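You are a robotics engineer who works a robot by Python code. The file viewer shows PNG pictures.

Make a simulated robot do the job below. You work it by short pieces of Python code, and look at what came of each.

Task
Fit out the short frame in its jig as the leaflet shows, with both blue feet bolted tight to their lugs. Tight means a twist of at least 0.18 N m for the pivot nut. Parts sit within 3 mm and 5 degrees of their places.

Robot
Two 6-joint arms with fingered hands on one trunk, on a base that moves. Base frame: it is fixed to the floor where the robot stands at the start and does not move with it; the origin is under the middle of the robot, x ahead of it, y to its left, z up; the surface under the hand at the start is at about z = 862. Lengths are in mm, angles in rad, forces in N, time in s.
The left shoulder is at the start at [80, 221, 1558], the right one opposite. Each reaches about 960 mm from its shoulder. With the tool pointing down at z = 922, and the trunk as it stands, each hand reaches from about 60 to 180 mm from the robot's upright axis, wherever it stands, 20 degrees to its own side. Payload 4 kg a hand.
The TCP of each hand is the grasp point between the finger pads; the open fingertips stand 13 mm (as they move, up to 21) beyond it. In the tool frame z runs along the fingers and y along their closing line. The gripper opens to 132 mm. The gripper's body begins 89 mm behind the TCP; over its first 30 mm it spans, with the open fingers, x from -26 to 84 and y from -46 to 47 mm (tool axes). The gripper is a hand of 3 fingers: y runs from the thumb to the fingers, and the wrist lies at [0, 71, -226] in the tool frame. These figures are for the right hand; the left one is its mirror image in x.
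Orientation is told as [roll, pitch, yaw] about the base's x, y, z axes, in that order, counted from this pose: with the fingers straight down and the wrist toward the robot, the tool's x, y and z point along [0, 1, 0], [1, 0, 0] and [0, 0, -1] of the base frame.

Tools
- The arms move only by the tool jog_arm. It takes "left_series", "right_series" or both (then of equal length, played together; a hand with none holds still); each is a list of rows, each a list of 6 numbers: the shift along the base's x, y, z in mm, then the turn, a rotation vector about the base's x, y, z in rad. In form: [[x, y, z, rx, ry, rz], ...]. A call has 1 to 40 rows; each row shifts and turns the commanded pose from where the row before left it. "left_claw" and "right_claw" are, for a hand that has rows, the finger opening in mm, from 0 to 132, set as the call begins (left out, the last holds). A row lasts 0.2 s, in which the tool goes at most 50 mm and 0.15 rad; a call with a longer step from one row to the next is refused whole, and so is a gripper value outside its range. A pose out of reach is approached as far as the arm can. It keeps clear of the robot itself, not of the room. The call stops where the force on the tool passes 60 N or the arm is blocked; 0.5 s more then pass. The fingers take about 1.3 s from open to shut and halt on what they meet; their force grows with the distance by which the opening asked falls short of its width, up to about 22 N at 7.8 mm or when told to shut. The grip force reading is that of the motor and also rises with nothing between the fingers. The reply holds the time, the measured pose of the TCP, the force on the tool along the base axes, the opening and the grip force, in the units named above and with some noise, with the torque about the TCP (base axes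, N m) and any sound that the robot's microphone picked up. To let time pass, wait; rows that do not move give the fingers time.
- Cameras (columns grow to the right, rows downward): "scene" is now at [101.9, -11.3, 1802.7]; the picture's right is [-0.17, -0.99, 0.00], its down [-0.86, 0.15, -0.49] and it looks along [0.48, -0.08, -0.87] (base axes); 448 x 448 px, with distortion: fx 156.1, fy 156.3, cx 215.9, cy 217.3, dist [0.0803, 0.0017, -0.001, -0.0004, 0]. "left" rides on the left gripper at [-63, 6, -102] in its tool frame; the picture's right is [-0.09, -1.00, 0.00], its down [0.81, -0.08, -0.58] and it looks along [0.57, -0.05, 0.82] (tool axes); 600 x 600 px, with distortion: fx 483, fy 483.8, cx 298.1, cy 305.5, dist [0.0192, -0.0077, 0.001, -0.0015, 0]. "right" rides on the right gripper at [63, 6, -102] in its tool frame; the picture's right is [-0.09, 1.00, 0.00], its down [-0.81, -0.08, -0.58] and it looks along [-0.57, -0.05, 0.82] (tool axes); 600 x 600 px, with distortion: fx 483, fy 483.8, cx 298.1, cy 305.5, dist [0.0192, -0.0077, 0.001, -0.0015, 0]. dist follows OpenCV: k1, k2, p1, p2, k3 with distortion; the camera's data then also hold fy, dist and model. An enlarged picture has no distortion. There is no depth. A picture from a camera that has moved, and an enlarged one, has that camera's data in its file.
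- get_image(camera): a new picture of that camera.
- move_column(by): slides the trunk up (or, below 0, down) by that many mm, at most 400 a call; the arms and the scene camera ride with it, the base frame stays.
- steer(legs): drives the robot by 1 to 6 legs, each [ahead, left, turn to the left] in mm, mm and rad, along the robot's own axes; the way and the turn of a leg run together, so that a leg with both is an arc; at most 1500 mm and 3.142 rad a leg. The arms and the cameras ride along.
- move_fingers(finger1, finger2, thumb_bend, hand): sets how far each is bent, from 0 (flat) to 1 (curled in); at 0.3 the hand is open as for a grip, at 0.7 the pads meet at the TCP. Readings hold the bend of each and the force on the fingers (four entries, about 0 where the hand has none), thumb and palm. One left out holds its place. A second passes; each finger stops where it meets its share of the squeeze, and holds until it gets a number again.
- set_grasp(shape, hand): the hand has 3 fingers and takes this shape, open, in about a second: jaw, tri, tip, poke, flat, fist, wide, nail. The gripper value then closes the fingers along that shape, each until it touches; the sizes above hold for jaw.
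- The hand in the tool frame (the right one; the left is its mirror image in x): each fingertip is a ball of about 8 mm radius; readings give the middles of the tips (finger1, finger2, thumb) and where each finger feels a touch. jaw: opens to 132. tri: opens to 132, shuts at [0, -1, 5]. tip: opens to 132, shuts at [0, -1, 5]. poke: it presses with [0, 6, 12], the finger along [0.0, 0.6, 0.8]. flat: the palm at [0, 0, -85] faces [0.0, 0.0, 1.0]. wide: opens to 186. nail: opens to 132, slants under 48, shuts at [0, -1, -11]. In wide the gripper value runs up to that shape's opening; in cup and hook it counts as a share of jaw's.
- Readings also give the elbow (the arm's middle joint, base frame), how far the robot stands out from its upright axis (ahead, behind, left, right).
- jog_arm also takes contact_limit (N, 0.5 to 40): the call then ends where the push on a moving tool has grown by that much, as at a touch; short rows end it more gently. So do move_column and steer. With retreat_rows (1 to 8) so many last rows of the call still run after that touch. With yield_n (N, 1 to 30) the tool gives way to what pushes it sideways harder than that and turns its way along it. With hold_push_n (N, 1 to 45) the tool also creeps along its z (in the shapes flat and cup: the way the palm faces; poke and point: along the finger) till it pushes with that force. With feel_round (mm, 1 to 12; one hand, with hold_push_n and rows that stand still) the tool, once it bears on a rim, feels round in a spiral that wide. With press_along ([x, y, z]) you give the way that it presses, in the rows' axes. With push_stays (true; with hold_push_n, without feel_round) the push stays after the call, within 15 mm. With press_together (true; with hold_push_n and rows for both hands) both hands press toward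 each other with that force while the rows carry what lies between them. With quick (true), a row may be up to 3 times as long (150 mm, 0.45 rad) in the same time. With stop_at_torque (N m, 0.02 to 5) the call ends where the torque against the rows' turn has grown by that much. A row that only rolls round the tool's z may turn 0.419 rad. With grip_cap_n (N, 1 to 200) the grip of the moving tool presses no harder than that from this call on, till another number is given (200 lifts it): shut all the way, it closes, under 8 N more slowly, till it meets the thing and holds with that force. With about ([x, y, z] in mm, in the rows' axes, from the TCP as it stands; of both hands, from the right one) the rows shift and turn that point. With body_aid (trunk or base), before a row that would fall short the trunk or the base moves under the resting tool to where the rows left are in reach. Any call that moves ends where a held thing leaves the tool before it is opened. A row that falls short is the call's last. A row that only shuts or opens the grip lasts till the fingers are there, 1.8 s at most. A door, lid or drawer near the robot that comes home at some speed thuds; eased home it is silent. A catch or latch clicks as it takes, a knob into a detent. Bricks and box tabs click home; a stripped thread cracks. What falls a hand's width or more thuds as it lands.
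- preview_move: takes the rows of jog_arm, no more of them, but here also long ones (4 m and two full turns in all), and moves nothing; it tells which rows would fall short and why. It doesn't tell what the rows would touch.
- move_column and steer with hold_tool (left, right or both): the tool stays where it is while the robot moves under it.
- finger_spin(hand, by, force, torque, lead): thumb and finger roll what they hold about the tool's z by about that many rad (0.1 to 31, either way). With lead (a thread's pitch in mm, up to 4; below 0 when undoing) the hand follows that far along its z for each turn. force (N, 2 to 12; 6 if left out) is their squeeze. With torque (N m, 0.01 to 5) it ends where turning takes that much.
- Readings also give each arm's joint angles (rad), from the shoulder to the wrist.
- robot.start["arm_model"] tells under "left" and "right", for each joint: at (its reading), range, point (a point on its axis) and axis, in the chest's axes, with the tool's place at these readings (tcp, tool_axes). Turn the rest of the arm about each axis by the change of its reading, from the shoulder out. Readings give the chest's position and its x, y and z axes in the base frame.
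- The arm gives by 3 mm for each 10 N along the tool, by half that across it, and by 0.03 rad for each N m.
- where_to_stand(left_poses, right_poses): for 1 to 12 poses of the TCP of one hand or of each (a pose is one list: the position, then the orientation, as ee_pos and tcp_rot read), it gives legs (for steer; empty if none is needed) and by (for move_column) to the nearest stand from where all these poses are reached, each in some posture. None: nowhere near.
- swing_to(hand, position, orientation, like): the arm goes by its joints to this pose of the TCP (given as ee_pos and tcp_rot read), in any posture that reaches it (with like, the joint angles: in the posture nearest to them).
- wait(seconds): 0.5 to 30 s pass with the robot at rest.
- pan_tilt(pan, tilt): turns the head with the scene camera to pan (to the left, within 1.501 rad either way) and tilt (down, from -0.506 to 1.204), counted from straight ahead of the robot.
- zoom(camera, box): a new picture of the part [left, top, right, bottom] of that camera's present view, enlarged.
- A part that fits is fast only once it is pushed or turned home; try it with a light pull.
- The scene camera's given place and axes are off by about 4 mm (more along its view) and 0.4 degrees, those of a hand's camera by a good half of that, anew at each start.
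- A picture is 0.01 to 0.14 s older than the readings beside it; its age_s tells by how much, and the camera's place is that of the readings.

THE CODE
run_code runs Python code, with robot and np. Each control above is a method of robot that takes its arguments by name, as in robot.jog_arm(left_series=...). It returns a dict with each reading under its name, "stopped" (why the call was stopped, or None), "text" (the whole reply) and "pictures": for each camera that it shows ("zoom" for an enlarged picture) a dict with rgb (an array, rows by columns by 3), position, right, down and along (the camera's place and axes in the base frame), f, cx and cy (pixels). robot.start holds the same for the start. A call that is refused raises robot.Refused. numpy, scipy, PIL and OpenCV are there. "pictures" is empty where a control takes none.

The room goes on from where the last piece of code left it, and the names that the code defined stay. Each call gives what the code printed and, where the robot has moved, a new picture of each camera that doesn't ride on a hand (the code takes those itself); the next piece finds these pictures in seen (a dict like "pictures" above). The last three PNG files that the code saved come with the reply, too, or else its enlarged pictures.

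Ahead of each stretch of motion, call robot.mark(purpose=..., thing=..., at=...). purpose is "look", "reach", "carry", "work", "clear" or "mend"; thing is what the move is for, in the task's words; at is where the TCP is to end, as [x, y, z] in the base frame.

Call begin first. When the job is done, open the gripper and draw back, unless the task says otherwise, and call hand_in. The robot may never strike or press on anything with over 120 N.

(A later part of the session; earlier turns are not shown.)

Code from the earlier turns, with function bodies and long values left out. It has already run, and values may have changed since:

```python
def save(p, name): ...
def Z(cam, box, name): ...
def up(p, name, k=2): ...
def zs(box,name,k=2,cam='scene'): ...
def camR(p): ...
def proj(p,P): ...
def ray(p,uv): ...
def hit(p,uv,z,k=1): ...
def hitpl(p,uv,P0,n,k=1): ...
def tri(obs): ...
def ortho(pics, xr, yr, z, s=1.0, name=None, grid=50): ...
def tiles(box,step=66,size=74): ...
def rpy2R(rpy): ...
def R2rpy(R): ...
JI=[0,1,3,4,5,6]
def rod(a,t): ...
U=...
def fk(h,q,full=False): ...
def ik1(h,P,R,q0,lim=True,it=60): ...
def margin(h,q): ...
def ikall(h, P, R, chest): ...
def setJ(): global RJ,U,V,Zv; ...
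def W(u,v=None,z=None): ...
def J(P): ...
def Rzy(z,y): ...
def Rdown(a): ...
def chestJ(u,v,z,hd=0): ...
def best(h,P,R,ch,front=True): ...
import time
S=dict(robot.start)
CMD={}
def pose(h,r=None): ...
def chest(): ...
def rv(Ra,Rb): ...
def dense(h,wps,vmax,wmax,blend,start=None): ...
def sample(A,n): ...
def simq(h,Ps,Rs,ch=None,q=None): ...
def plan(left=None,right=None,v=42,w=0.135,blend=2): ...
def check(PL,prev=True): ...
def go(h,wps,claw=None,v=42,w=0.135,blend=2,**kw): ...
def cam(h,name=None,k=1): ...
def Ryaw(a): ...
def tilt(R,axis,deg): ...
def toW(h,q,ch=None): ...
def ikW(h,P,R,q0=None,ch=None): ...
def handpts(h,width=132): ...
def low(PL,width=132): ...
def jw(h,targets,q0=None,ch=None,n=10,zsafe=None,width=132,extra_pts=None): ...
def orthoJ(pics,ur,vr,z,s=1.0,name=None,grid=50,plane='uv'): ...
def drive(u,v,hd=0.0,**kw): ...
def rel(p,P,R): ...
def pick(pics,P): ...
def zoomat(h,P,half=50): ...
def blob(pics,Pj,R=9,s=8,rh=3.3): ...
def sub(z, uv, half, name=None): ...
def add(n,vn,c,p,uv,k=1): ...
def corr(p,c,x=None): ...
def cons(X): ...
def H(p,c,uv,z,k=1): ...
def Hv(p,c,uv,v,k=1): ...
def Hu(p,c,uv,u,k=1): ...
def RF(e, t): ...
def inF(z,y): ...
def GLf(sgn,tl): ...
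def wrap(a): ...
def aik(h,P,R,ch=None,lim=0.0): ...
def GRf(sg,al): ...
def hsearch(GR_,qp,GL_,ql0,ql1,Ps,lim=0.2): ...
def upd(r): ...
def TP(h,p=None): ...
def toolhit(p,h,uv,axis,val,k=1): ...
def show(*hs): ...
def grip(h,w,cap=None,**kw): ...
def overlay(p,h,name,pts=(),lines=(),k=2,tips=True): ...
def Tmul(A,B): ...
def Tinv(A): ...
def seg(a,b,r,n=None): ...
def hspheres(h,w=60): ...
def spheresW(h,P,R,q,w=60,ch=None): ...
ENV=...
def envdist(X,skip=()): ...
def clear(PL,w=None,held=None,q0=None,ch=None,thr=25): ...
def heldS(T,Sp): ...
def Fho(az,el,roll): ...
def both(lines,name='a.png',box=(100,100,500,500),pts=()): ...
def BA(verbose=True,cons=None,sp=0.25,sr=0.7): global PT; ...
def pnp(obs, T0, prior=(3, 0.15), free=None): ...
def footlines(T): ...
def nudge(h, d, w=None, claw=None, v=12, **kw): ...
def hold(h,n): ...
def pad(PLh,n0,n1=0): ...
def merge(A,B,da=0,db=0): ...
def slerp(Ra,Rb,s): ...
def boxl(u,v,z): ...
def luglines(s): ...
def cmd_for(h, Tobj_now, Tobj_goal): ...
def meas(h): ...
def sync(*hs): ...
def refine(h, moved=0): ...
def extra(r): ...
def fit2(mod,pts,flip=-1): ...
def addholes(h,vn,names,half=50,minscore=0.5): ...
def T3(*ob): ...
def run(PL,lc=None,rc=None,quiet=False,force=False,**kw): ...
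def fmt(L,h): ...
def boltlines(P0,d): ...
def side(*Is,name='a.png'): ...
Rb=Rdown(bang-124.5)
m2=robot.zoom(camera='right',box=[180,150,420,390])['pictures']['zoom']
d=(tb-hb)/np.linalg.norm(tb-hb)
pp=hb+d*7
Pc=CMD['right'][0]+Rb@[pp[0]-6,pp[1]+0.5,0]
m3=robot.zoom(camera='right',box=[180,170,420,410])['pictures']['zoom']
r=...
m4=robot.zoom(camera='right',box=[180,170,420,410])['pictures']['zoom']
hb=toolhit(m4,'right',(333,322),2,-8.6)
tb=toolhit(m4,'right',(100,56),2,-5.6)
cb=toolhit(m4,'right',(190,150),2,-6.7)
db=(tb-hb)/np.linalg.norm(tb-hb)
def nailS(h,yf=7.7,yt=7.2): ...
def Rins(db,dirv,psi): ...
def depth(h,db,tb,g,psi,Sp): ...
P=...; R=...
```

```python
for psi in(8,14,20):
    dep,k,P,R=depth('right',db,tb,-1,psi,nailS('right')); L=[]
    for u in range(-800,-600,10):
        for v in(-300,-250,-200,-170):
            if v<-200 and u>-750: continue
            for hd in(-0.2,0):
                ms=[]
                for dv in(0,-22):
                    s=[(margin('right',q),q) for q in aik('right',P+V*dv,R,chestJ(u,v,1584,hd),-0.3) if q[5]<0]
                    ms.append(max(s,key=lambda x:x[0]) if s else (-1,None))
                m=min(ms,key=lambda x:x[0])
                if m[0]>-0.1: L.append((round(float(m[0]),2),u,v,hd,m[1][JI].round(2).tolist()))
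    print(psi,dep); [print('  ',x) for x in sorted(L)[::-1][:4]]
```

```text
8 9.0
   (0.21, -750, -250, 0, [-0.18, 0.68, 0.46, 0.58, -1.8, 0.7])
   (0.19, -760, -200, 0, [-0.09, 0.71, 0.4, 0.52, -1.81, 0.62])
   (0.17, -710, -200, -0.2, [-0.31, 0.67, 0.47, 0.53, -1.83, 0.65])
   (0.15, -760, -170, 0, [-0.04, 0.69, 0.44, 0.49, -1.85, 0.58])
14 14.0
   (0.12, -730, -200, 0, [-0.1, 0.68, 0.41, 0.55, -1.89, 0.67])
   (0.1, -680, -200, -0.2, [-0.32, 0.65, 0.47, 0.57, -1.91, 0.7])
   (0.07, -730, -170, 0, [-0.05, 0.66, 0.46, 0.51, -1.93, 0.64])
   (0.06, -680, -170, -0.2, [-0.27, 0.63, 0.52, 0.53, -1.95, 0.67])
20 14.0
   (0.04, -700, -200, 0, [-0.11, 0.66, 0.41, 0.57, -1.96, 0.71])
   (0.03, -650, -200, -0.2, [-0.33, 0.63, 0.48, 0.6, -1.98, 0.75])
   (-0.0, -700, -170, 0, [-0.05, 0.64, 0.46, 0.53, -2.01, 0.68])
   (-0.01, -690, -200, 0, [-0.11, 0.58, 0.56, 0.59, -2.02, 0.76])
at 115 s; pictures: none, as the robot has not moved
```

```python
robot.mark(purpose='carry',thing='second bolt',at=W(-211,-285,930).tolist())
r=go('right',[(CMD['right'][0]+[0,0,55],None)],v=15,blend=1)
def column(by,**kw):
    r=upd(robot.move_column(by=by,**kw)); sync(); print('chest z',S['chest position'][2],r['stopped']); extra(r); return r
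if not r['stopped']:
    column(26); r=drive(-722,-198); print(r.get('right_touch'))
m3=robot.zoom(camera='right',box=[180,170,420,410])['pictures']['zoom']; side(m3)
dep,k,Pin,Rin=depth('right',db,tb,-1,13,nailS('right'))
Ppre=W(-210.9,-274,935.9)-Rin@tb
print(fmt(aik('right',Ppre,Rin),'right'))
PL=plan(right=jw('right',[(Ppre-V*30+[0,0,25],Rin,[-.1,.68,.41,.55,-1.89,.67])],width=20,n=14,zsafe=960)+[(Ppre-V*12,Rin),(Ppre,Rin)],w=0.11,v=35)
check(PL); clear(PL,{'right':40}); print([J(p).round().astype(int).tolist() for p in PL['right'][1][::3]],[round(float(np.degrees(np.arccos(-R[2,2])))) for R in PL['right'][2][::3]])
```

```text
right J [-417.95 -406.72  935.83] err [-1.43 -1.04  0.39] rot err [ 0.01 -0.04  0.04] F [ 0.21  0.06 -1.1 ] T [-0.   -0.01  0.03] w 0.0 g 5.0 [3.1, 1.1, 0.1, 0.0, 3.6, 0.0] q [-0.4  -0.69  2.13 -0.68 -1.61 -1.3 ]
 t 116.6 stopped: None
chest z 1585.0 None
base J [-712.66 -195.3 ] hd -0.31701326228908655
left J [-371.66  220.3   995.51] err [ 0.76  0.12 -0.4 ] rot err [0.04 0.05 0.01] F [ 0.23  0.16 -0.1 ] T [-0.02  0.01 -0.03] w 44.6 g 0.1 [0.0, 0.1, 0.0, 0.0, 0.0, 0.1] q [ 0.64 -0.45  2.05 -0.43 -0.91 -1.9 ]
right J [-511.46 -440.19  961.17] err [ 0.31  0.13 -0.21] rot err [ 0.02 -0.09 -0.05] F [-0.1   0.02  0.4 ] T [ 0.01 -0.   -0.01] w 0.0 g 4.7 [2.5, 1.1, 0.0, 0.0, 3.2, 0.0] q [-0.4  -0.69  2.13 -0.68 -1.62 -1.31]
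 t 119.6 stopped: None
[[7.3, 2.8, -9.2], [-5.1, 4.9, -9.5], [2.4, -2.3, -9.6]]
[([-0.1, 0.6, 0.6, -2.6, 2.0, -2.4], 0.03), ([-0.1, 0.6, 0.6, 0.6, -2.0, 0.7], 0.03)]
IK FAIL right 0.12651507980471896 [-0.05  0.49  0.84  0.56 -2.01  0.75]
right 30 rows; end q [-0.11  0.56  0.65  0.57 -1.97  0.73] min margin 0.00@25 max err 0.083 dq 0.10
right hand would fall short: row 26, 27 (row 26: joint 5 at its end (1 is at the shoulder); short by 10.0 mm and 0.07 rad; another posture of the arm reaches the last pose; with body_aid the robot looks for a place from which the rows are in reach)
right fingertips at the last pose, as now bent (base frame): [[738.0, -450.0, 937.0], [727.0, -471.0, 938.0], [720.0, -455.0, 943.0]]
right near: {'lugR': (21, 30), 'footR': (5, 30), 'earR': (7, 30), 'restR': (14, 30)}
arm-arm min 260 at row 11 of 30
[[-512, -440, 961], [-454, -406, 967], [-371, -362, 974], [-295, -330, 982], [-233, -313, 985], [-184, -306, 986], [-150, -308, 984], [-144, -315, 972], [-160, -323, 957], [-202, -330, 953], [-215, -302, 928]] [0, 9, 20, 28, 32, 32, 27, 19, 8, 10, 14]
at 120 s; pictures: scene, a.png
```

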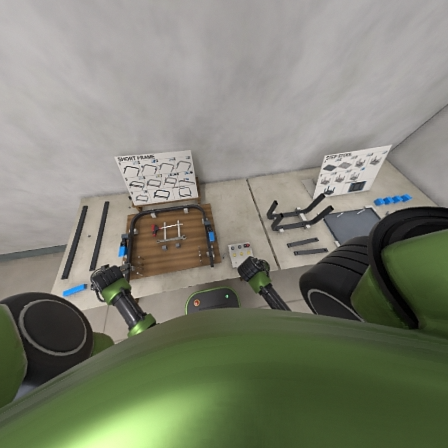

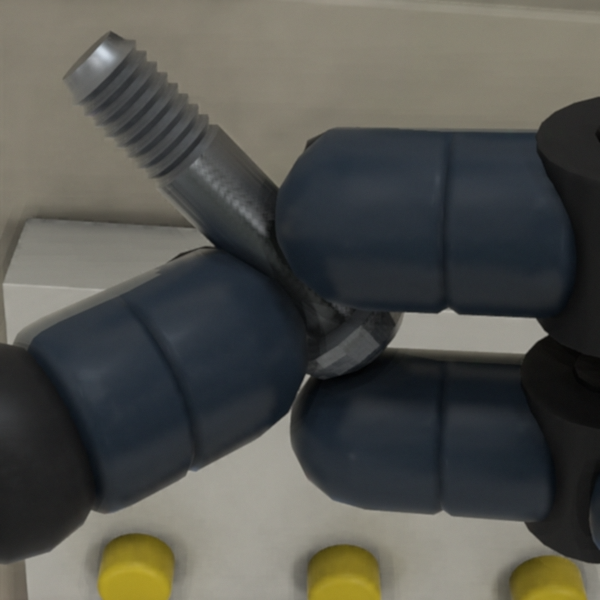

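```python
Rin=Rins(db,1,11); Ppre=W(-210.9,-272.5,935.9)-Rin@tb; Rw=Rins(db,1,-6); Pw=W(-213,-300,950)-Rw@tb
print(fmt(aik('right',Ppre,Rin),'right'),fmt(aik('right',Pw,Rw),'right'))
PL=plan(right=jw('right',[(Pw,Rw,[-.1,.5,.7,.55,-1.8,.67])],width=20,n=14,zsafe=955)+[(Ppre-V*8,Rin),(Ppre,Rin)],w=0.115,v=35)
check(PL,False); clear(PL,{'right':40})
r=run(PL); print(r.get('right_touch')); time.sleep(0.3)
n1=zs([130,20,400,290],'a.png',2,'right')
n2=zoomat('scene',W(-205,-265,940),12); up(n2,'b.png',2)
```

```text
[([-0.1, 0.5, 0.7, -2.6, 2.0, -2.4], 0.03), ([-0.1, 0.5, 0.7, 0.6, -2.0, 0.7], 0.03)] [([-0.1, 0.2, 1.3, -2.6, 2.0, -2.5], 0.05), ([-0.1, 0.2, 1.3, 0.5, -2.0, 0.7], 0.05)]
right 28 rows; end q [-0.11  0.51  0.74  0.57 -1.98  0.73] min margin 0.01@25 max err 0.000 dq 0.19
right near: {'lugR': (20, 28), 'footR': (3, 28), 'earR': (5, 28), 'restR': (12, 28)}
arm-arm min 260 at row 13 of 28
right J [-214.95 -301.29  927.89] err [ 0.07 -0.3  -0.31] rot err [0.17 0.12 0.09] F [ 0.4   0.54 -0.4 ] T [-0.01 -0.04 -0.02] w 0.0 g 4.8 [3.6, 1.0, 0.1, 0.0, 3.6, 0.1] q [-0.11  0.49  0.78  0.57 -1.99  0.74]
 t 126.4 stopped: None
[[6.9, 2.6, -6.5], [-5.2, 4.2, -9.3], [2.6, -1.9, -9.2]]
at 126 s; pictures: scene, a.png, b.png
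```

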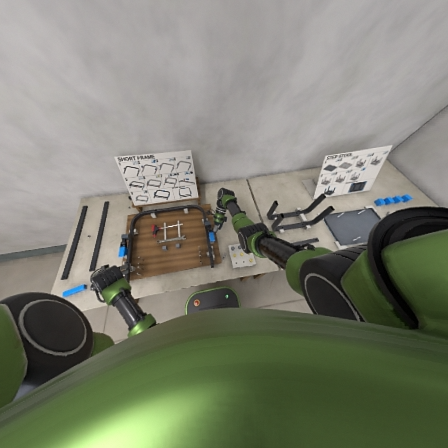

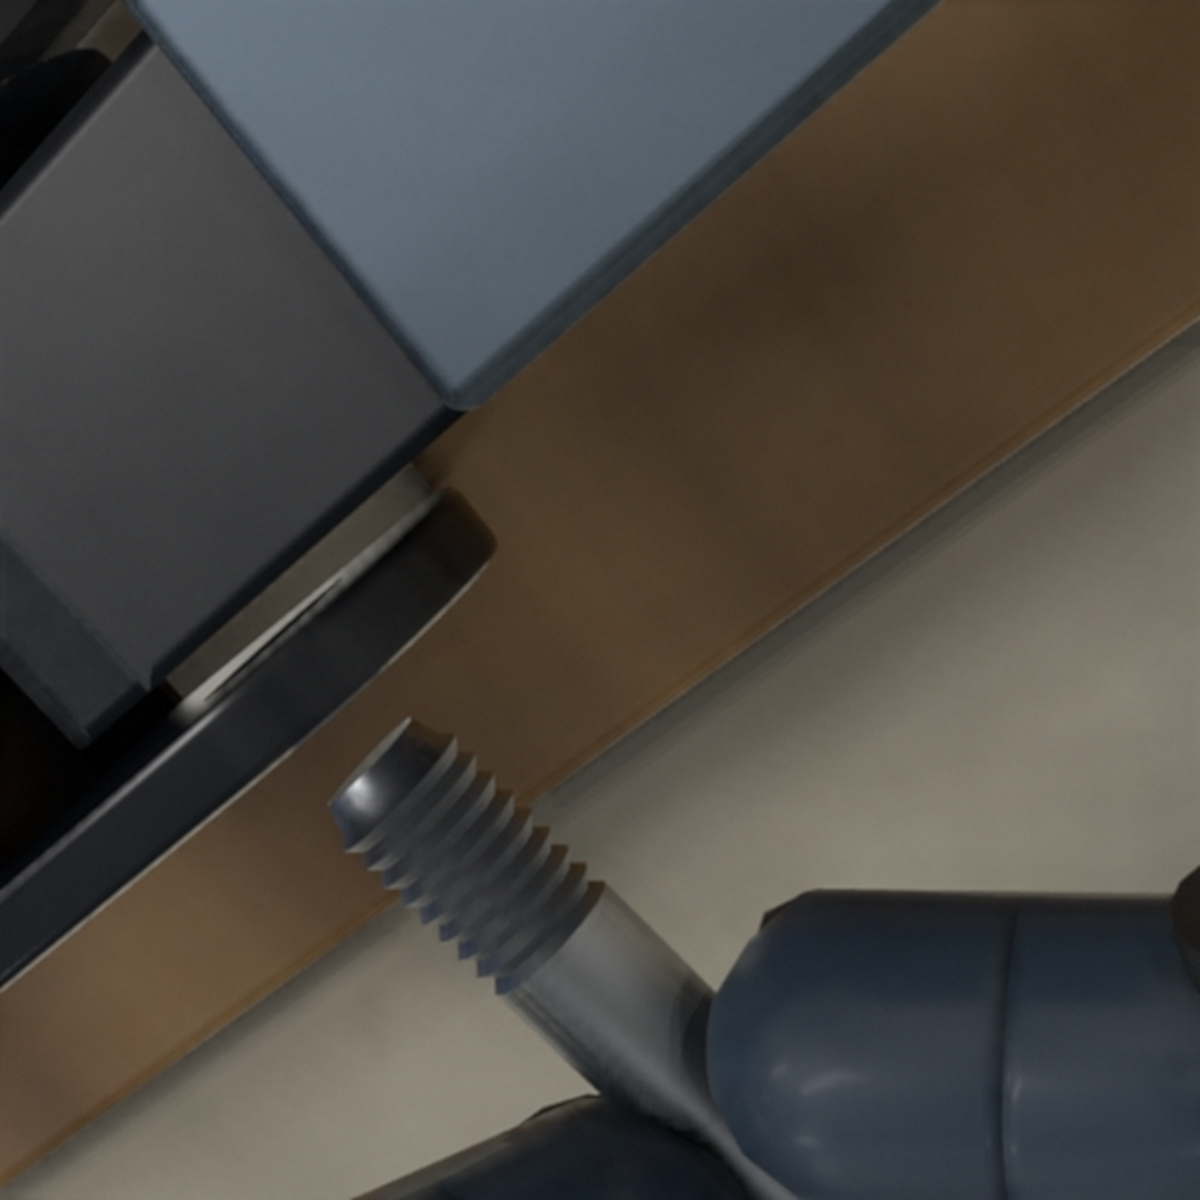

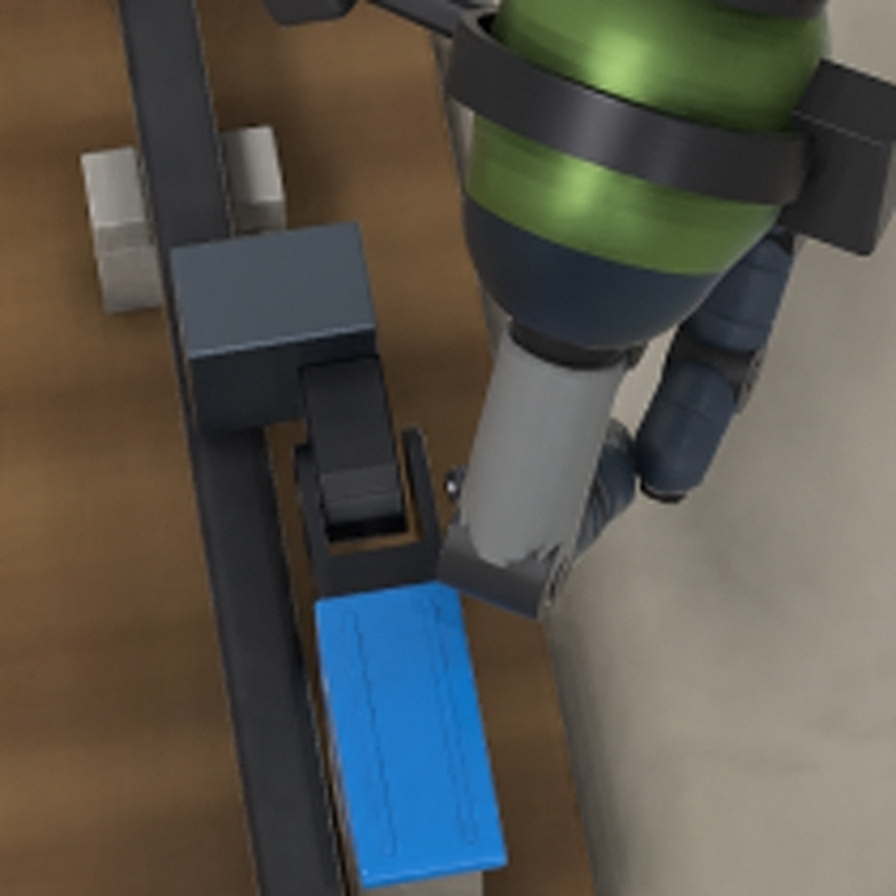

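```python
def uzline(p,c,uv,k):
    q=corr(p,c); d=ray(q,(np.array(uv)+.5)/k-.5)@RJ; o=J(q['position']); d2=d[[0,2]]/np.linalg.norm(d[[0,2]]); n=np.array([-d2[1],d2[0]]); n*=np.sign(n[0]); return n,n@o[[0,2]]
def earoff(views):
    A=[];b=[]
    for p,c,ear,tip,k in views:
        n1_,c1=uzline(p,c,ear,k); n2_,c2=uzline(p,c,tip,k); h0=np.array([-210.9,936])
        de=c1-n1_@h0; dt=c2-n2_@h0; off=dt-(de-10.3); print(c,'n',n2_,'ear',de-10.3,'tip',dt,'offset',off); A.append(n2_); b.append(off)
    return np.linalg.lstsq(np.array(A),np.array(b),rcond=None)[0]
print(earoff([(n1,'right',(497,545),(370,762),2),(n2,'scene',(418,428),(447,487),2)]))
t2=toolhit(n1,'right',(370,762),2,-5.6,2); c2=toolhit(n1,'right',(552,938),2,-6.7,2); print(t2,c2,(t2-c2)/np.linalg.norm(t2-c2),db)
print('tip dia',np.linalg.norm(toolhit(n1,'right',(412,718),2,-5.6,2)-toolhit(n1,'right',(329,806),2,-5.6,2)),'shank',np.linalg.norm(toolhit(n1,'right',(604,882),2,-6.7,2)-toolhit(n1,'right',(499,994),2,-6.7,2)))
print('lug corner',H(n1,'right',(150,690),946,2),'box',H(n1,'right',(458,408),956.7,2),'ear',Hv(n1,'right',(497,545),-266.6,2),H(n1,'right',(497,545),935,2))
```

```text
right n [ 0.84 -0.54] ear -0.25121147692179946 tip -0.7162757211076496 offset -0.46506424418585013
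scene n [0.91 0.41] ear 0.2925942749925916 tip -1.4802973231223575 offset -1.7728915981149491
[-1.36 -1.28]
[ 26.05 -15.12  -5.6 ] [16.87 -7.88 -6.7 ] [ 0.78 -0.62  0.09] [ 0.83 -0.55  0.1 ]
tip dia 6.048060030208219 shank 8.021522196943094
lug corner [-211.13 -263.13  946.  ] box [-187.47 -262.71  956.7 ] ear [-189.31 -266.6   956.92] [-200.18 -268.14  935.  ]
at 126 s; pictures: none, as the robot has not moved
```

```python
tb=t2
Pc,Rc=CMD['right']; tip=Pc+Rc@tb; Rn=tilt(Rc,Zv,-3); tip1=tip+RJ@[1.2,0.5,0.9]
robot.mark(purpose='work',thing='second bolt',at=(tip1+V*21-Rn@tb).tolist())
r=go('right',[(tip1-Rn@tb,Rn),(tip1+V*21-Rn@tb,Rn)],v=2.5,blend=0,contact_limit=2.5); print(r.get('right_touch')); time.sleep(0.3)
print('tip',J(CMD['right'][0]+CMD['right'][1]@tb))
n1=robot.zoom(camera='right',box=[130,60,400,330])['pictures']['zoom']; n2=zoomat('scene',W(-205,-265,940),12); side(n1,n2)
```

```text
right J [-216.7  -282.75  929.71] err [-0.53 -0.11 -0.34] rot err [0.   0.05 0.02] F [ 1.37 -0.85  0.8 ] T [ 0.05  0.   -0.05] w 0.0 g 5.3 [4.5, 1.3, 0.1, 0.1, 5.6, 0.0] q [-0.14  0.48  0.8   0.63 -1.96  0.82]
 t 129.0 stopped: stopped in row 9 (right hand): the force on the tool changed by as much as was asked; the commanded pose now lies on the row's line, as far along as the tool got
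   > stopped in row 9 (right hand): the force on the tool changed by as much as was asked; the commanded pose now lies on the row's line, as far along as the tool got
[[7.0, 1.4, -7.1], [-5.0, 4.4, -9.3], [3.2, -5.5, -11.4]]
tip [-211.38 -253.47  938.09]
at 129 s; pictures: scene, a.png
```

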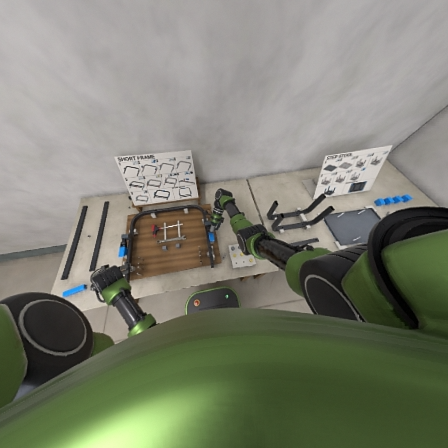

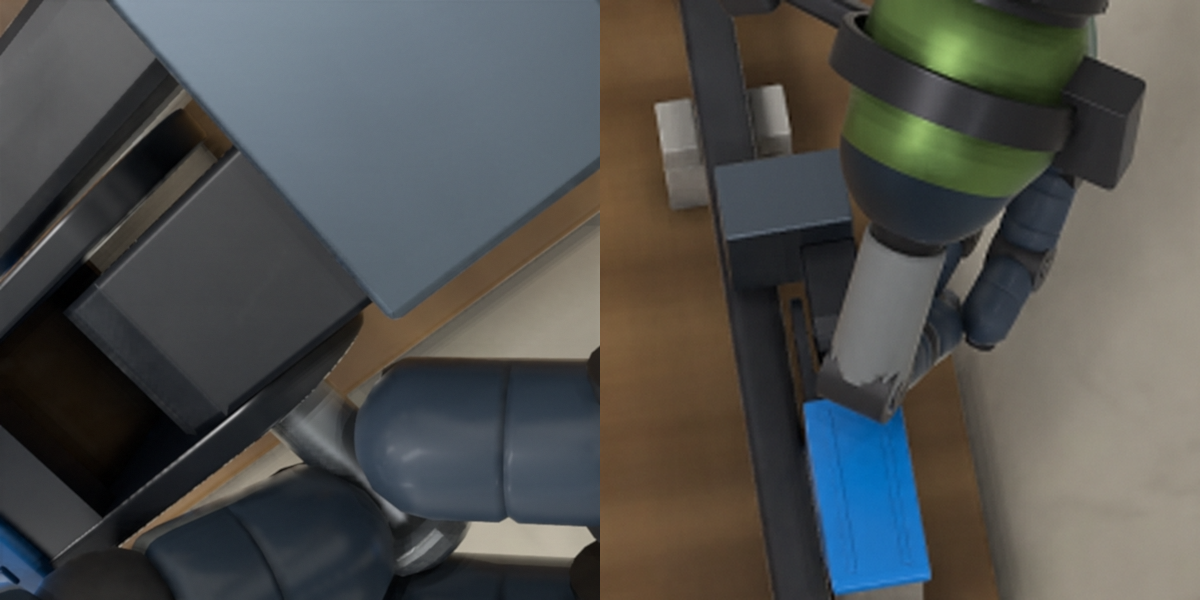

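```python
robot.mark(purpose='clear',thing='second bolt',at=(CMD['right'][0]+RJ@[0,-28,22]).tolist())
nudge('right',RJ@[0,-2,0],quiet=True)
r=nudge('right',RJ@[0,-2.5,0],claw=9,quiet=True,grip_cap_n=200); print(S['right_finger forces'],S['right_fingertips'])
r=nudge('right',RJ@[0,-3,0],claw=18,quiet=True); print(S['right_finger forces'],S['right_fingertips'],S['right_contact_force'])
n1=robot.zoom(camera='right',box=[130,60,430,360])['pictures']['zoom']; n2=zoomat('scene',W(-205,-265,940),12); side(n1,n2)
```

```text
[0.0, 0.0, 0.1, 0.1, 0.0, 0.0] [[12.3, 10.5, -10.5], [-11.2, 8.9, -10.8], [0.9, -11.1, -11.7]]
[0.0, 0.0, 0.1, 0.0, 0.0, 0.1] [[12.0, 17.5, -10.6], [-12.4, 17.2, -11.4], [0.1, -17.8, -12.2]] [-0.4, -0.7, 0.8]
at 131 s; pictures: scene, a.png
```

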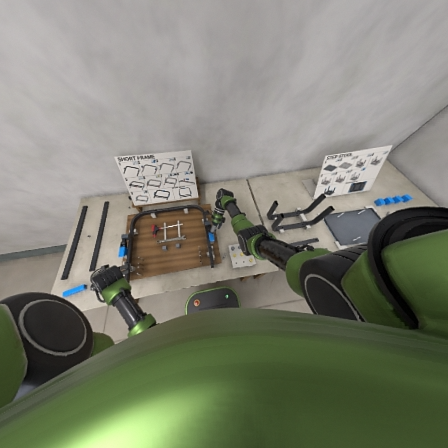

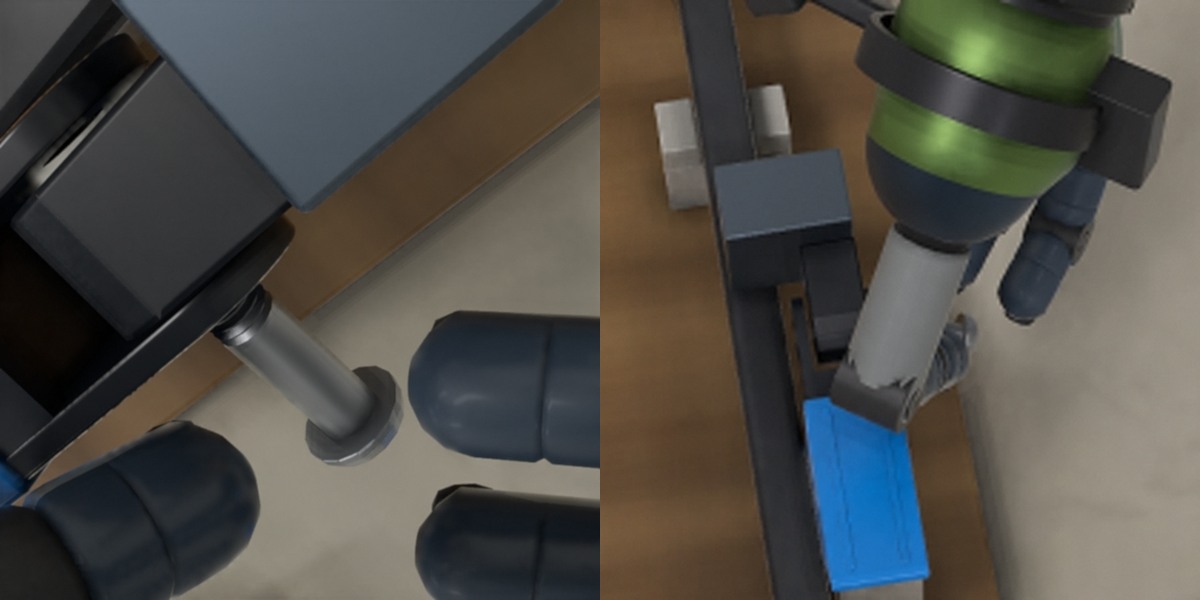

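```python
hd=Hv(n1,'right',(352,415),-290); print('head approx',[Hv(n1,'right',(352,415),v) for v in(-288,-290,-292)],H(n1,'right',(352,415),935))
Pc,Rc=CMD['right']; w1=(Pc+RJ@[2,-6,24],tilt(Rc,V,-14)); q1,e=ikW('right',*w1); print(e,q1)
Rp=Rdown(90); Pp=W(-210.9,-330,975)
PL=plan(right=[w1]+jw('right',[(Pp,Rp,[-.1,.4,.9,-.7,-1.5,-1.4])],q0=q1,width=30,zsafe=975))
check(PL); clear(PL,{'right':40})
```

```text
head approx [array([-211.88, -288.  ,  928.33]), array([-215.16, -290.  ,  922.85]), array([-218.43, -292.  ,  917.38])] [-207.89 -285.56  935.  ]
1.0250379741053229e-05 [-0.13  0.27  0.    1.24  0.59 -1.96  0.81]
right 22 rows; end q [-0.36  0.21  1.39 -0.67 -1.82 -1.32] min margin 0.04@1 max err 0.000 dq 0.21
every row is in reach
right fingertips at the last pose, as now bent (base frame): [[719.0, -469.0, 985.0], [743.0, -465.0, 986.0], [737.0, -502.0, 987.0]]
right near: {'boxR': (14, 6), 'lugR': (11, 4), 'footR': (-9, 0), 'earR': (-3, 0), 'restR': (3, 0)}
arm-arm min 266 at row 22 of 22
at 131 s; pictures: scene
```

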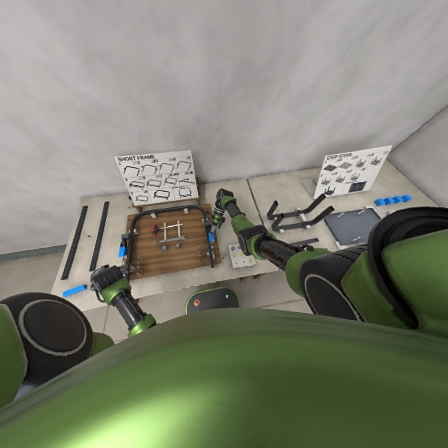

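```python
pl=cam('left'); pr=cam('right'); ps=robot.get_image(camera='scene')['pictures']['scene']
side(pl,pr,ps,name='a.png')
z=zoomat('scene',W(-210,-260,935),37); up(z,'b.png',2)
show(); print(S.keys())
print(S['text'])
```

```text
left J [-371.17  220.24  995.58] err [ 1.24  0.06 -0.32] rot err [0.02 0.07 0.  ] F [-0.26  0.25  1.4 ] T [ 0.01 -0.    0.02] w 44.6 g 0.1 [0.0, 0.0, 0.0, 0.0, 0.1, 0.0] q [ 0.64 -0.45  2.06 -0.43 -0.91 -1.9 ]
right J [-214.98 -288.75  929.36] err [0.93 0.49 0.18] rot err [-0.02 -0.09 -0.03] F [-0.52 -0.62  0.8 ] T [ 0.01 -0.01  0.01] w 17.4 g 0.1 [0.0, 0.0, 0.1, 0.0, 0.0, 0.1] q [-0.12  0.47  0.82  0.62 -1.97  0.81]
 t 130.8 stopped: None
dict_keys(['stopped', 'text', 'time_s', 'left_ee_pos', 'left_tcp_rot', 'left_contact_force', 'left_torque', 'left_width', 'left_finger_force', 'left_shape', 'left_bend', 'left_finger forces', 'left_fingertips', 'left_joint angles', 'left_elbow', 'right_ee_pos', 'right_tcp_rot', 'right_contact_force', 'right_torque', 'right_width', 'right_finger_force', 'right_shape', 'right_bend', 'right_finger forces', 'right_fingertips', 'right_joint angles', 'right_elbow', 'trunk travel left (down, up)', 'robot x, y, heading', 'stands out', 'chest position', 'chest axes', 'head pan, tilt', 'pictures', 'arm_model', "left joints allow a turn about the tool's z of", "right joints allow a turn about the tool's z of", 'left_mean force', 'right_mean force', 'right_touch', 'left_touch', 'left hand out of reach, approached as far as the arm can', 'stopped in row 8 (right hand)', 'stopped in row 9 (right hand)', 'stopped in row 7 (right hand)', 'stopped in row 4 (right hand)', 'stopped in row 6 (right hand)'])
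time_s: 130.8
left_ee_pos: [480.2, 29.4, 997.1]
left_tcp_rot: [0.425, -0.005, -1.392]
left_contact_force: [-0.3, 0.2, 1.4]
left_torque: [0.01, 0.0, 0.02]
left_width: 44.6
left_finger_force: 0.1
left_shape: jaw
left_bend: [0.57, 0.57, 0.56]
left_finger forces: [0.0, 0.0, 0.0, 0.0, 0.1, 0.0]
left_fingertips: [[-11.7, 28.8, 4.8], [11.1, 29.8, 4.3], [-0.2, -30.9, 4.3]]
left_joint angles: [0.637, -0.454, 0.0, 2.056, -0.431, -0.911, -1.901]
left_elbow: [161.9, -305.5, 1229.6]
right_ee_pos: [720.4, -444.0, 928.7]
right_tcp_rot: [-0.027, 0.217, -0.473]
right_contact_force: [-0.4, -0.7, 0.8]
right_torque: [0.01, -0.01, 0.01]
right_width: 17.4
right_finger_force: 0.1
right_shape: nail
right_bend: [0.7, 0.71, 0.5]
right_finger forces: [0.0, 0.0, 0.1, 0.0, 0.0, 0.1]
right_fingertips: [[12.0, 17.5, -10.6], [-12.4, 17.2, -11.4], [0.1, -17.8, -12.2]]
right_joint angles: [-0.124, 0.471, 0.0, 0.817, 0.621, -1.972, 0.815]
right_elbow: [522.9, -586.9, 1269.2]
right joints allow a turn about the tool's z of: [2.094, -0.175]
trunk travel left (down, up): [-837.0, 3.0]
robot x, y, heading: [215.8, -438.3, 0.169]
stands out: [657.0, 290.0, 488.0, 301.0]
chest position: [213.5, -440.3, 1584.4]
chest axes: [[0.9853, 0.171, -0.0017], [-0.171, 0.9853, -0.0002], [0.0017, 0.0005, 1.0]]
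head pan, tilt: [-0.171, 1.061]
at 131 s; pictures: a.png, b.png
```

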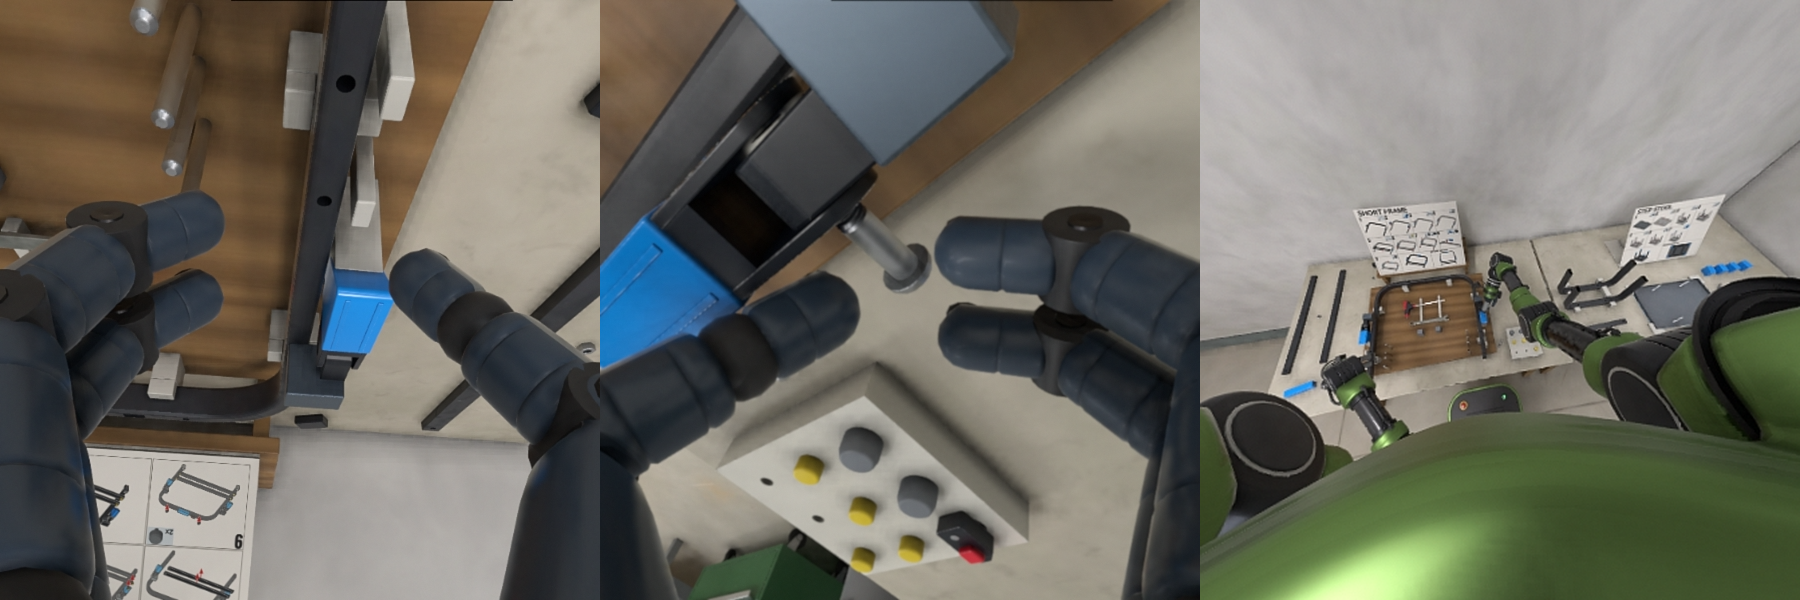

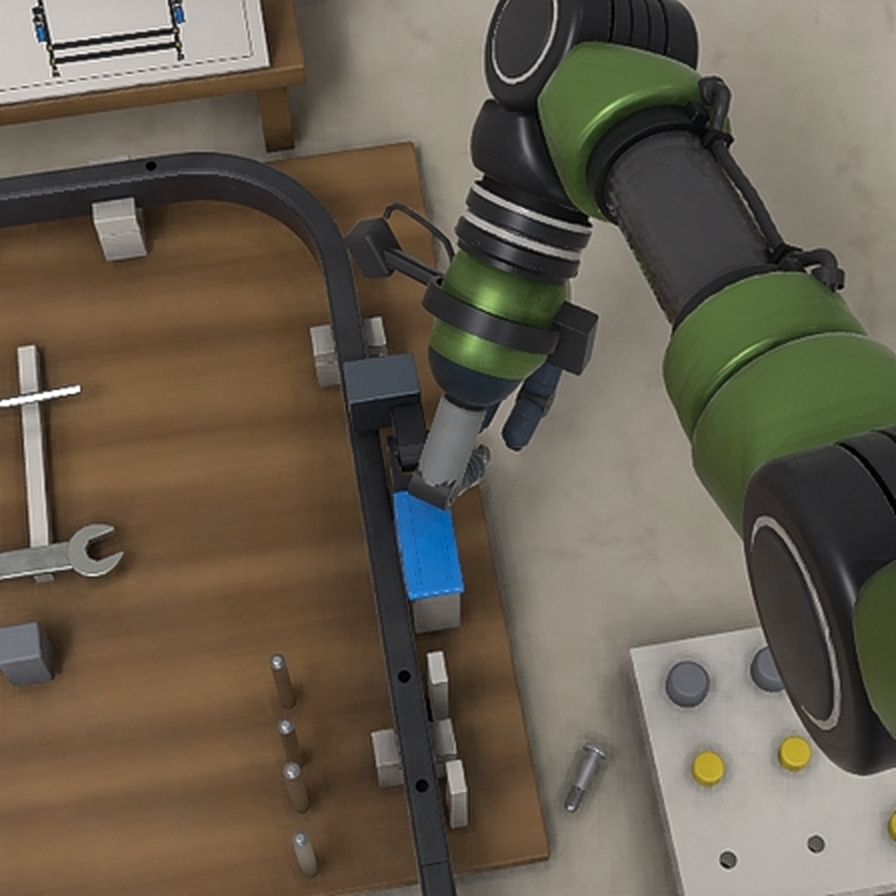

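```python
z=robot.zoom(camera='scene',box=[110,145,200,210])['pictures']['zoom']; up(z,'a.png',3)
print(z['rgb'].shape)
check(PL)
for i in range(0,len(PL['right'][1]),2):
    P,R=PL['right'][1][i],PL['right'][2][i]
    X=nailS('right',17.3,17.8); Xw=np.c_[X[:,:3]@R.T+P,X[:,3]]; D=envdist(Xw); k=min(D,key=D.get)
    bolt=np.array([W(-210.5,v,935.5) for v in np.linspace(-290,-266,7)]); rb=np.array([6,7,4,4,4,4,4])
    db=(np.linalg.norm(Xw[:,None,:3]-bolt[None],axis=2)-Xw[:,None,3]-rb[None]).min()
    print(i,J(P),k,round(D[k],1),'bolt',round(db,1))
```

```text
(448, 448, 3)
right 22 rows; end q [-0.36  0.21  1.39 -0.67 -1.82 -1.32] min margin 0.04@1 max err 0.000 dq 0.21
every row is in reach
right fingertips at the last pose, as now bent (base frame): [[719.0, -469.0, 985.0], [743.0, -465.0, 986.0], [737.0, -502.0, 987.0]]
0 [-215.91 -289.24  929.18] footR 0.0 bolt 2.7
2 [-214.69 -292.52  942.38] footR 9.0 bolt 10.1
4 [-193.52 -294.24  961.72] earR 23.9 bolt 22.2
6 [-161.71 -291.14  978.22] boxR 30.8 bolt 41.1
8 [-137.8  -286.53  994.69] boxR 41.7 bolt 56.2
10 [-129.49 -283.11 1000.75] boxR 47.5 bolt 60.4
12 [-129.96 -281.36 1002.44] boxR 50.4 bolt 65.4
14 [-137.27 -282.74 1000.96] boxR 52.1 bolt 69.4
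16 [-150.24 -288.65  997.25] boxR 47.4 bolt 70.1
18 [-170.96 -300.86  988.87] boxR 40.9 bolt 58.1
20 [-196.51 -319.05  979.76] boxR 36.7 bolt 42.6
22 [-210.9 -330.   975. ] boxR 36.5 bolt 39.9
at 131 s; pictures: scene, a.png
```

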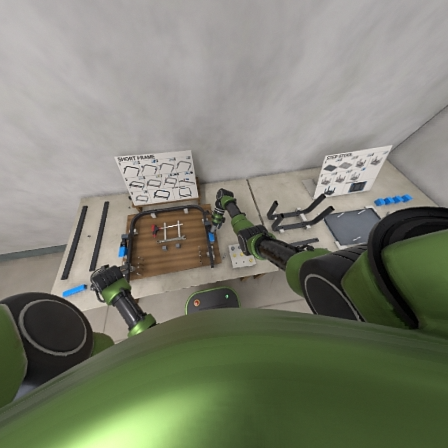

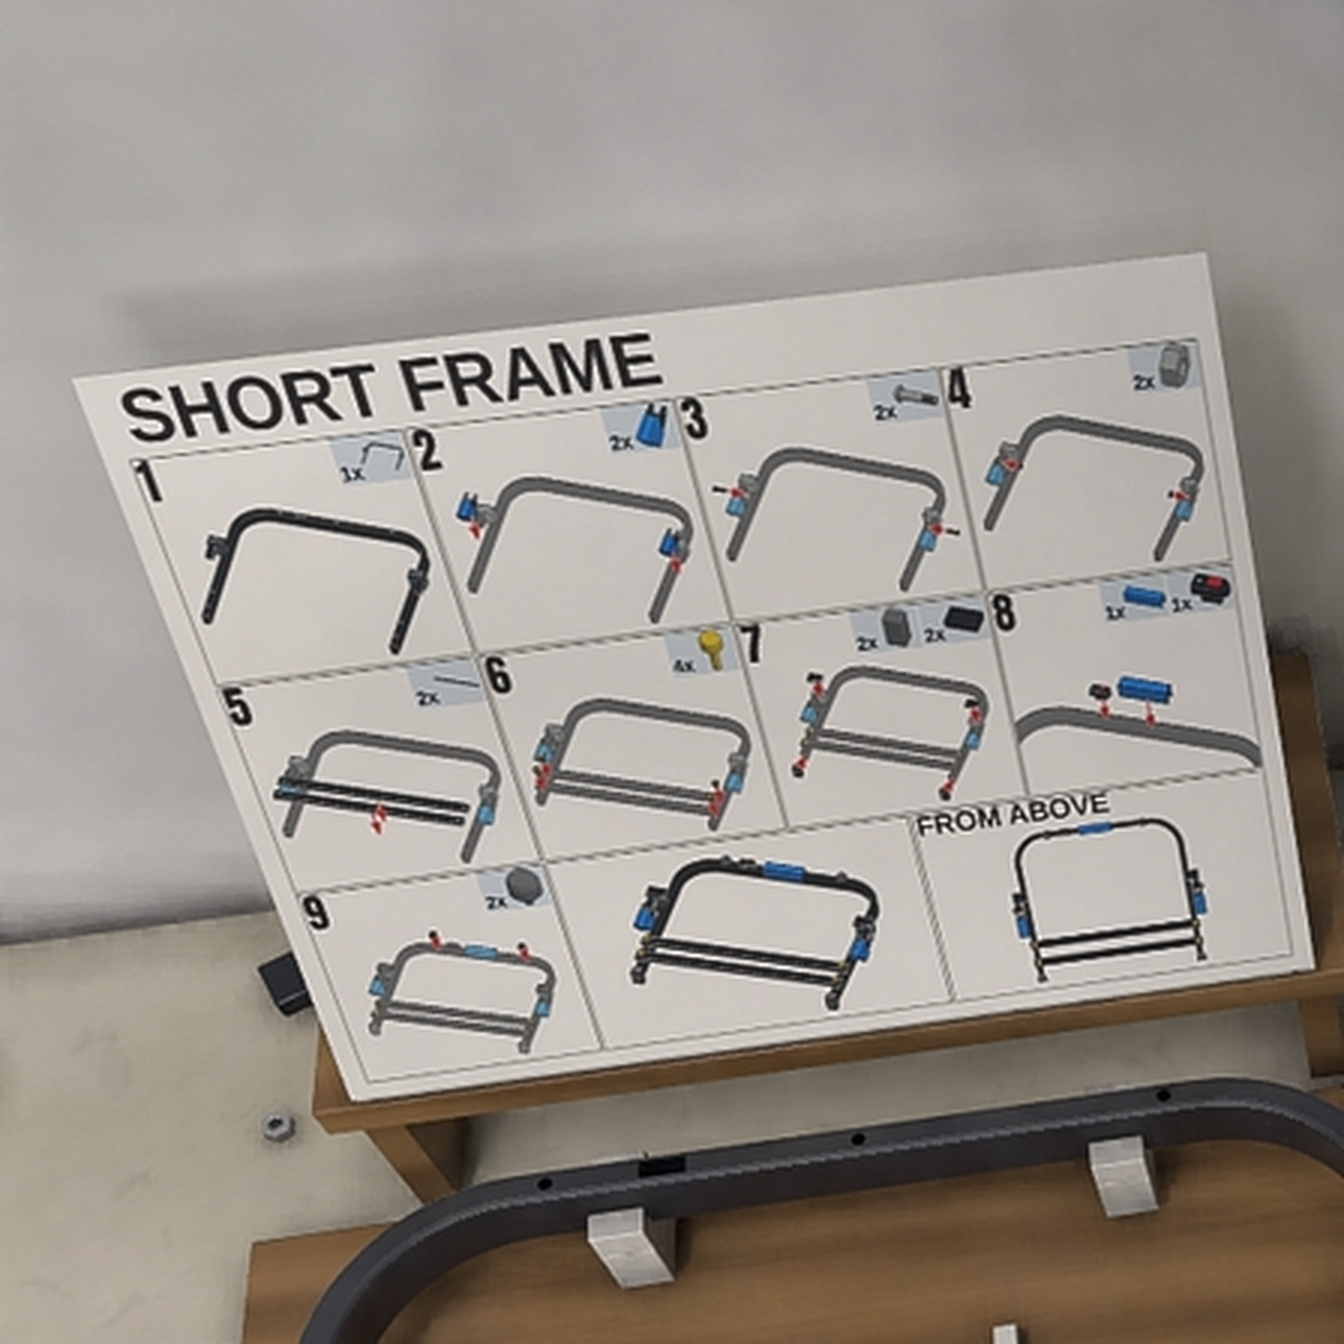

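```python
robot.mark(purpose='reach',thing='bolt',at=W(-210.9,-330,975).tolist())
r=run(PL)
r=upd(robot.set_grasp(shape='poke',hand='right')); show('right'); print(S['right_fingertips'],S['right_bend'])
pr=cam('right'); 
overlay(pr,'right','a.png',lines=luglines(-1),k=2)
z=zoomat('scene',W(-210,-280,960),45); up(z,'b.png',2)
```

```text
right J [-212.16 -329.51  975.14] err [-1.26  0.49  0.14] rot err [0.2  0.23 0.18] F [ 0.43  0.13 -0.5 ] T [ 0.    0.01 -0.01] w 17.7 g 0.0 [0.0, 0.1, 0.0, 0.0, 0.0, 0.1] q [-0.36  0.2   1.42 -0.67 -1.83 -1.32]
 t 135.8 stopped: None
right J [-212.23 -329.88  975.38] err [-0.96  0.29  0.34] rot err [0.14 0.04 0.02] F [0.27 0.36 0.9 ] T [-0.01  0.03 -0.02] w 0.0 g 0.1 [0.0, 0.0, 0.1, 0.0, 0.0, 0.1] q [-0.36  0.2   1.42 -0.67 -1.83 -1.32]
 t 137.4 stopped: None
[[11.8, 10.5, -21.9], [-11.5, 12.1, -20.3], [-0.9, 26.0, -13.3]] [0.76, 0.76, 0.73]
at 137 s; pictures: scene, a.png, b.png
```

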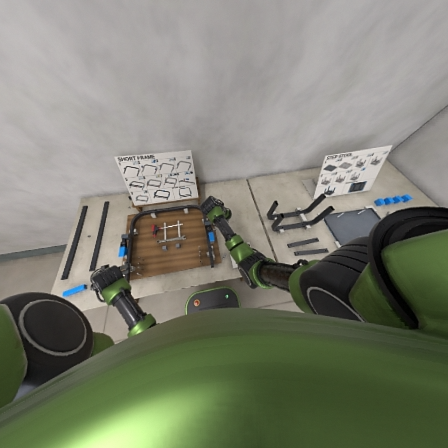

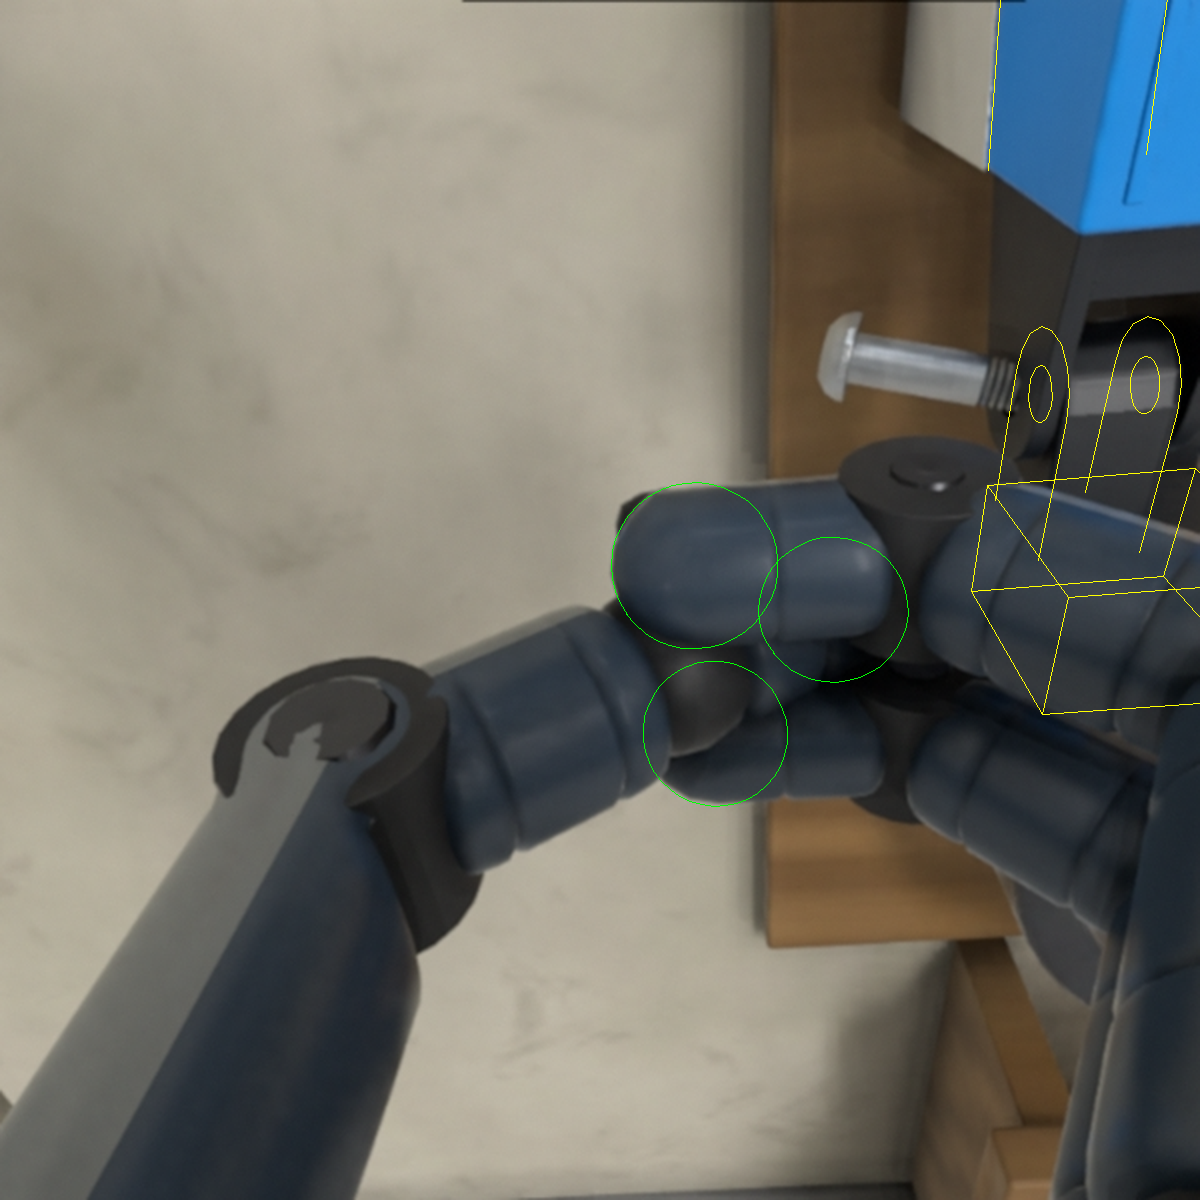

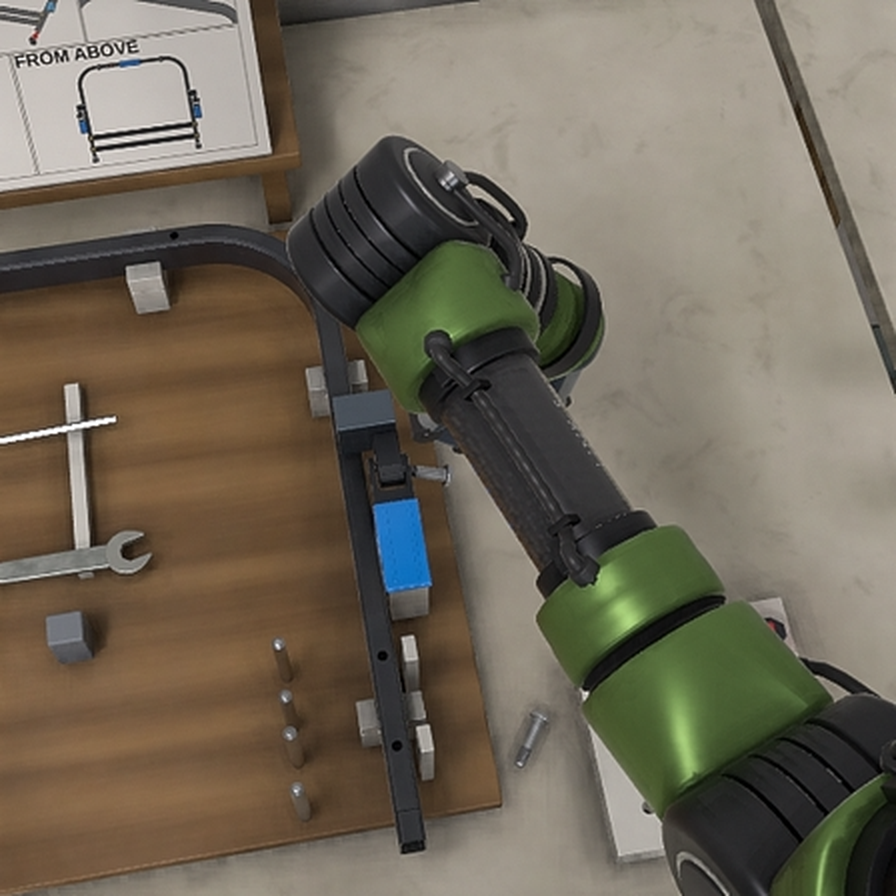

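```python
print(r['text'])
zr=robot.zoom(camera='right',box=[390,120,590,320])['pictures']['zoom']; up(zr,'a.png',2)
zh=zoomat('scene',W(-210,-270,935),12); up(zh,'b.png',2)
print(zr['rgb'].shape,zh['rgb'].shape)
```

```text
time_s: 137.4
left_ee_pos: [480.2, 29.6, 997.0]
left_tcp_rot: [0.425, -0.005, -1.392]
left_contact_force: [-0.4, -0.2, -0.3]
left_torque: [0.05, 0.03, 0.01]
left_width: 44.6
left_finger_force: 0.1
left_shape: jaw
left_bend: [0.57, 0.57, 0.56]
left_finger forces: [0.0, 0.1, 0.0, 0.1, 0.0, 0.0]
left_fingertips: [[-11.7, 28.8, 4.8], [11.1, 29.8, 4.3], [-0.2, -30.9, 4.3]]
left_joint angles: [0.637, -0.454, 0.0, 2.054, -0.431, -0.913, -1.899]
left_elbow: [163.7, -302.7, 1228.0]
right_ee_pos: [733.3, -485.3, 975.2]
right_tcp_rot: [0.003, -0.001, 1.747]
right_contact_force: [0.2, 0.4, 0.9]
right_torque: [-0.02, 0.03, -0.02]
right_width: 0.0
right_finger_force: 0.1
right_shape: poke
right_bend: [0.76, 0.76, 0.73]
right_finger forces: [0.0, 0.0, 0.1, 0.0, 0.0, 0.1]
right_fingertips: [[11.8, 10.5, -21.9], [-11.5, 12.1, -20.3], [-0.9, 26.0, -13.3]]
right_joint angles: [-0.358, 0.199, 0.0, 1.419, -0.672, -1.833, -1.325]
right_elbow: [424.4, -589.9, 1224.4]
trunk travel left (down, up): [-837.0, 3.0]
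robot x, y, heading: [215.8, -438.3, 0.169]
stands out: [555.0, 290.0, 488.0, 312.0]
chest position: [213.0, -440.1, 1584.4]
chest axes: [[0.9853, 0.171, -0.0014], [-0.171, 0.9853, -0.0004], [0.0013, 0.0006, 1.0]]
head pan, tilt: [-0.171, 1.061]
(600, 600, 3) (448, 448, 3)
at 137 s; pictures: a.png, b.png
```

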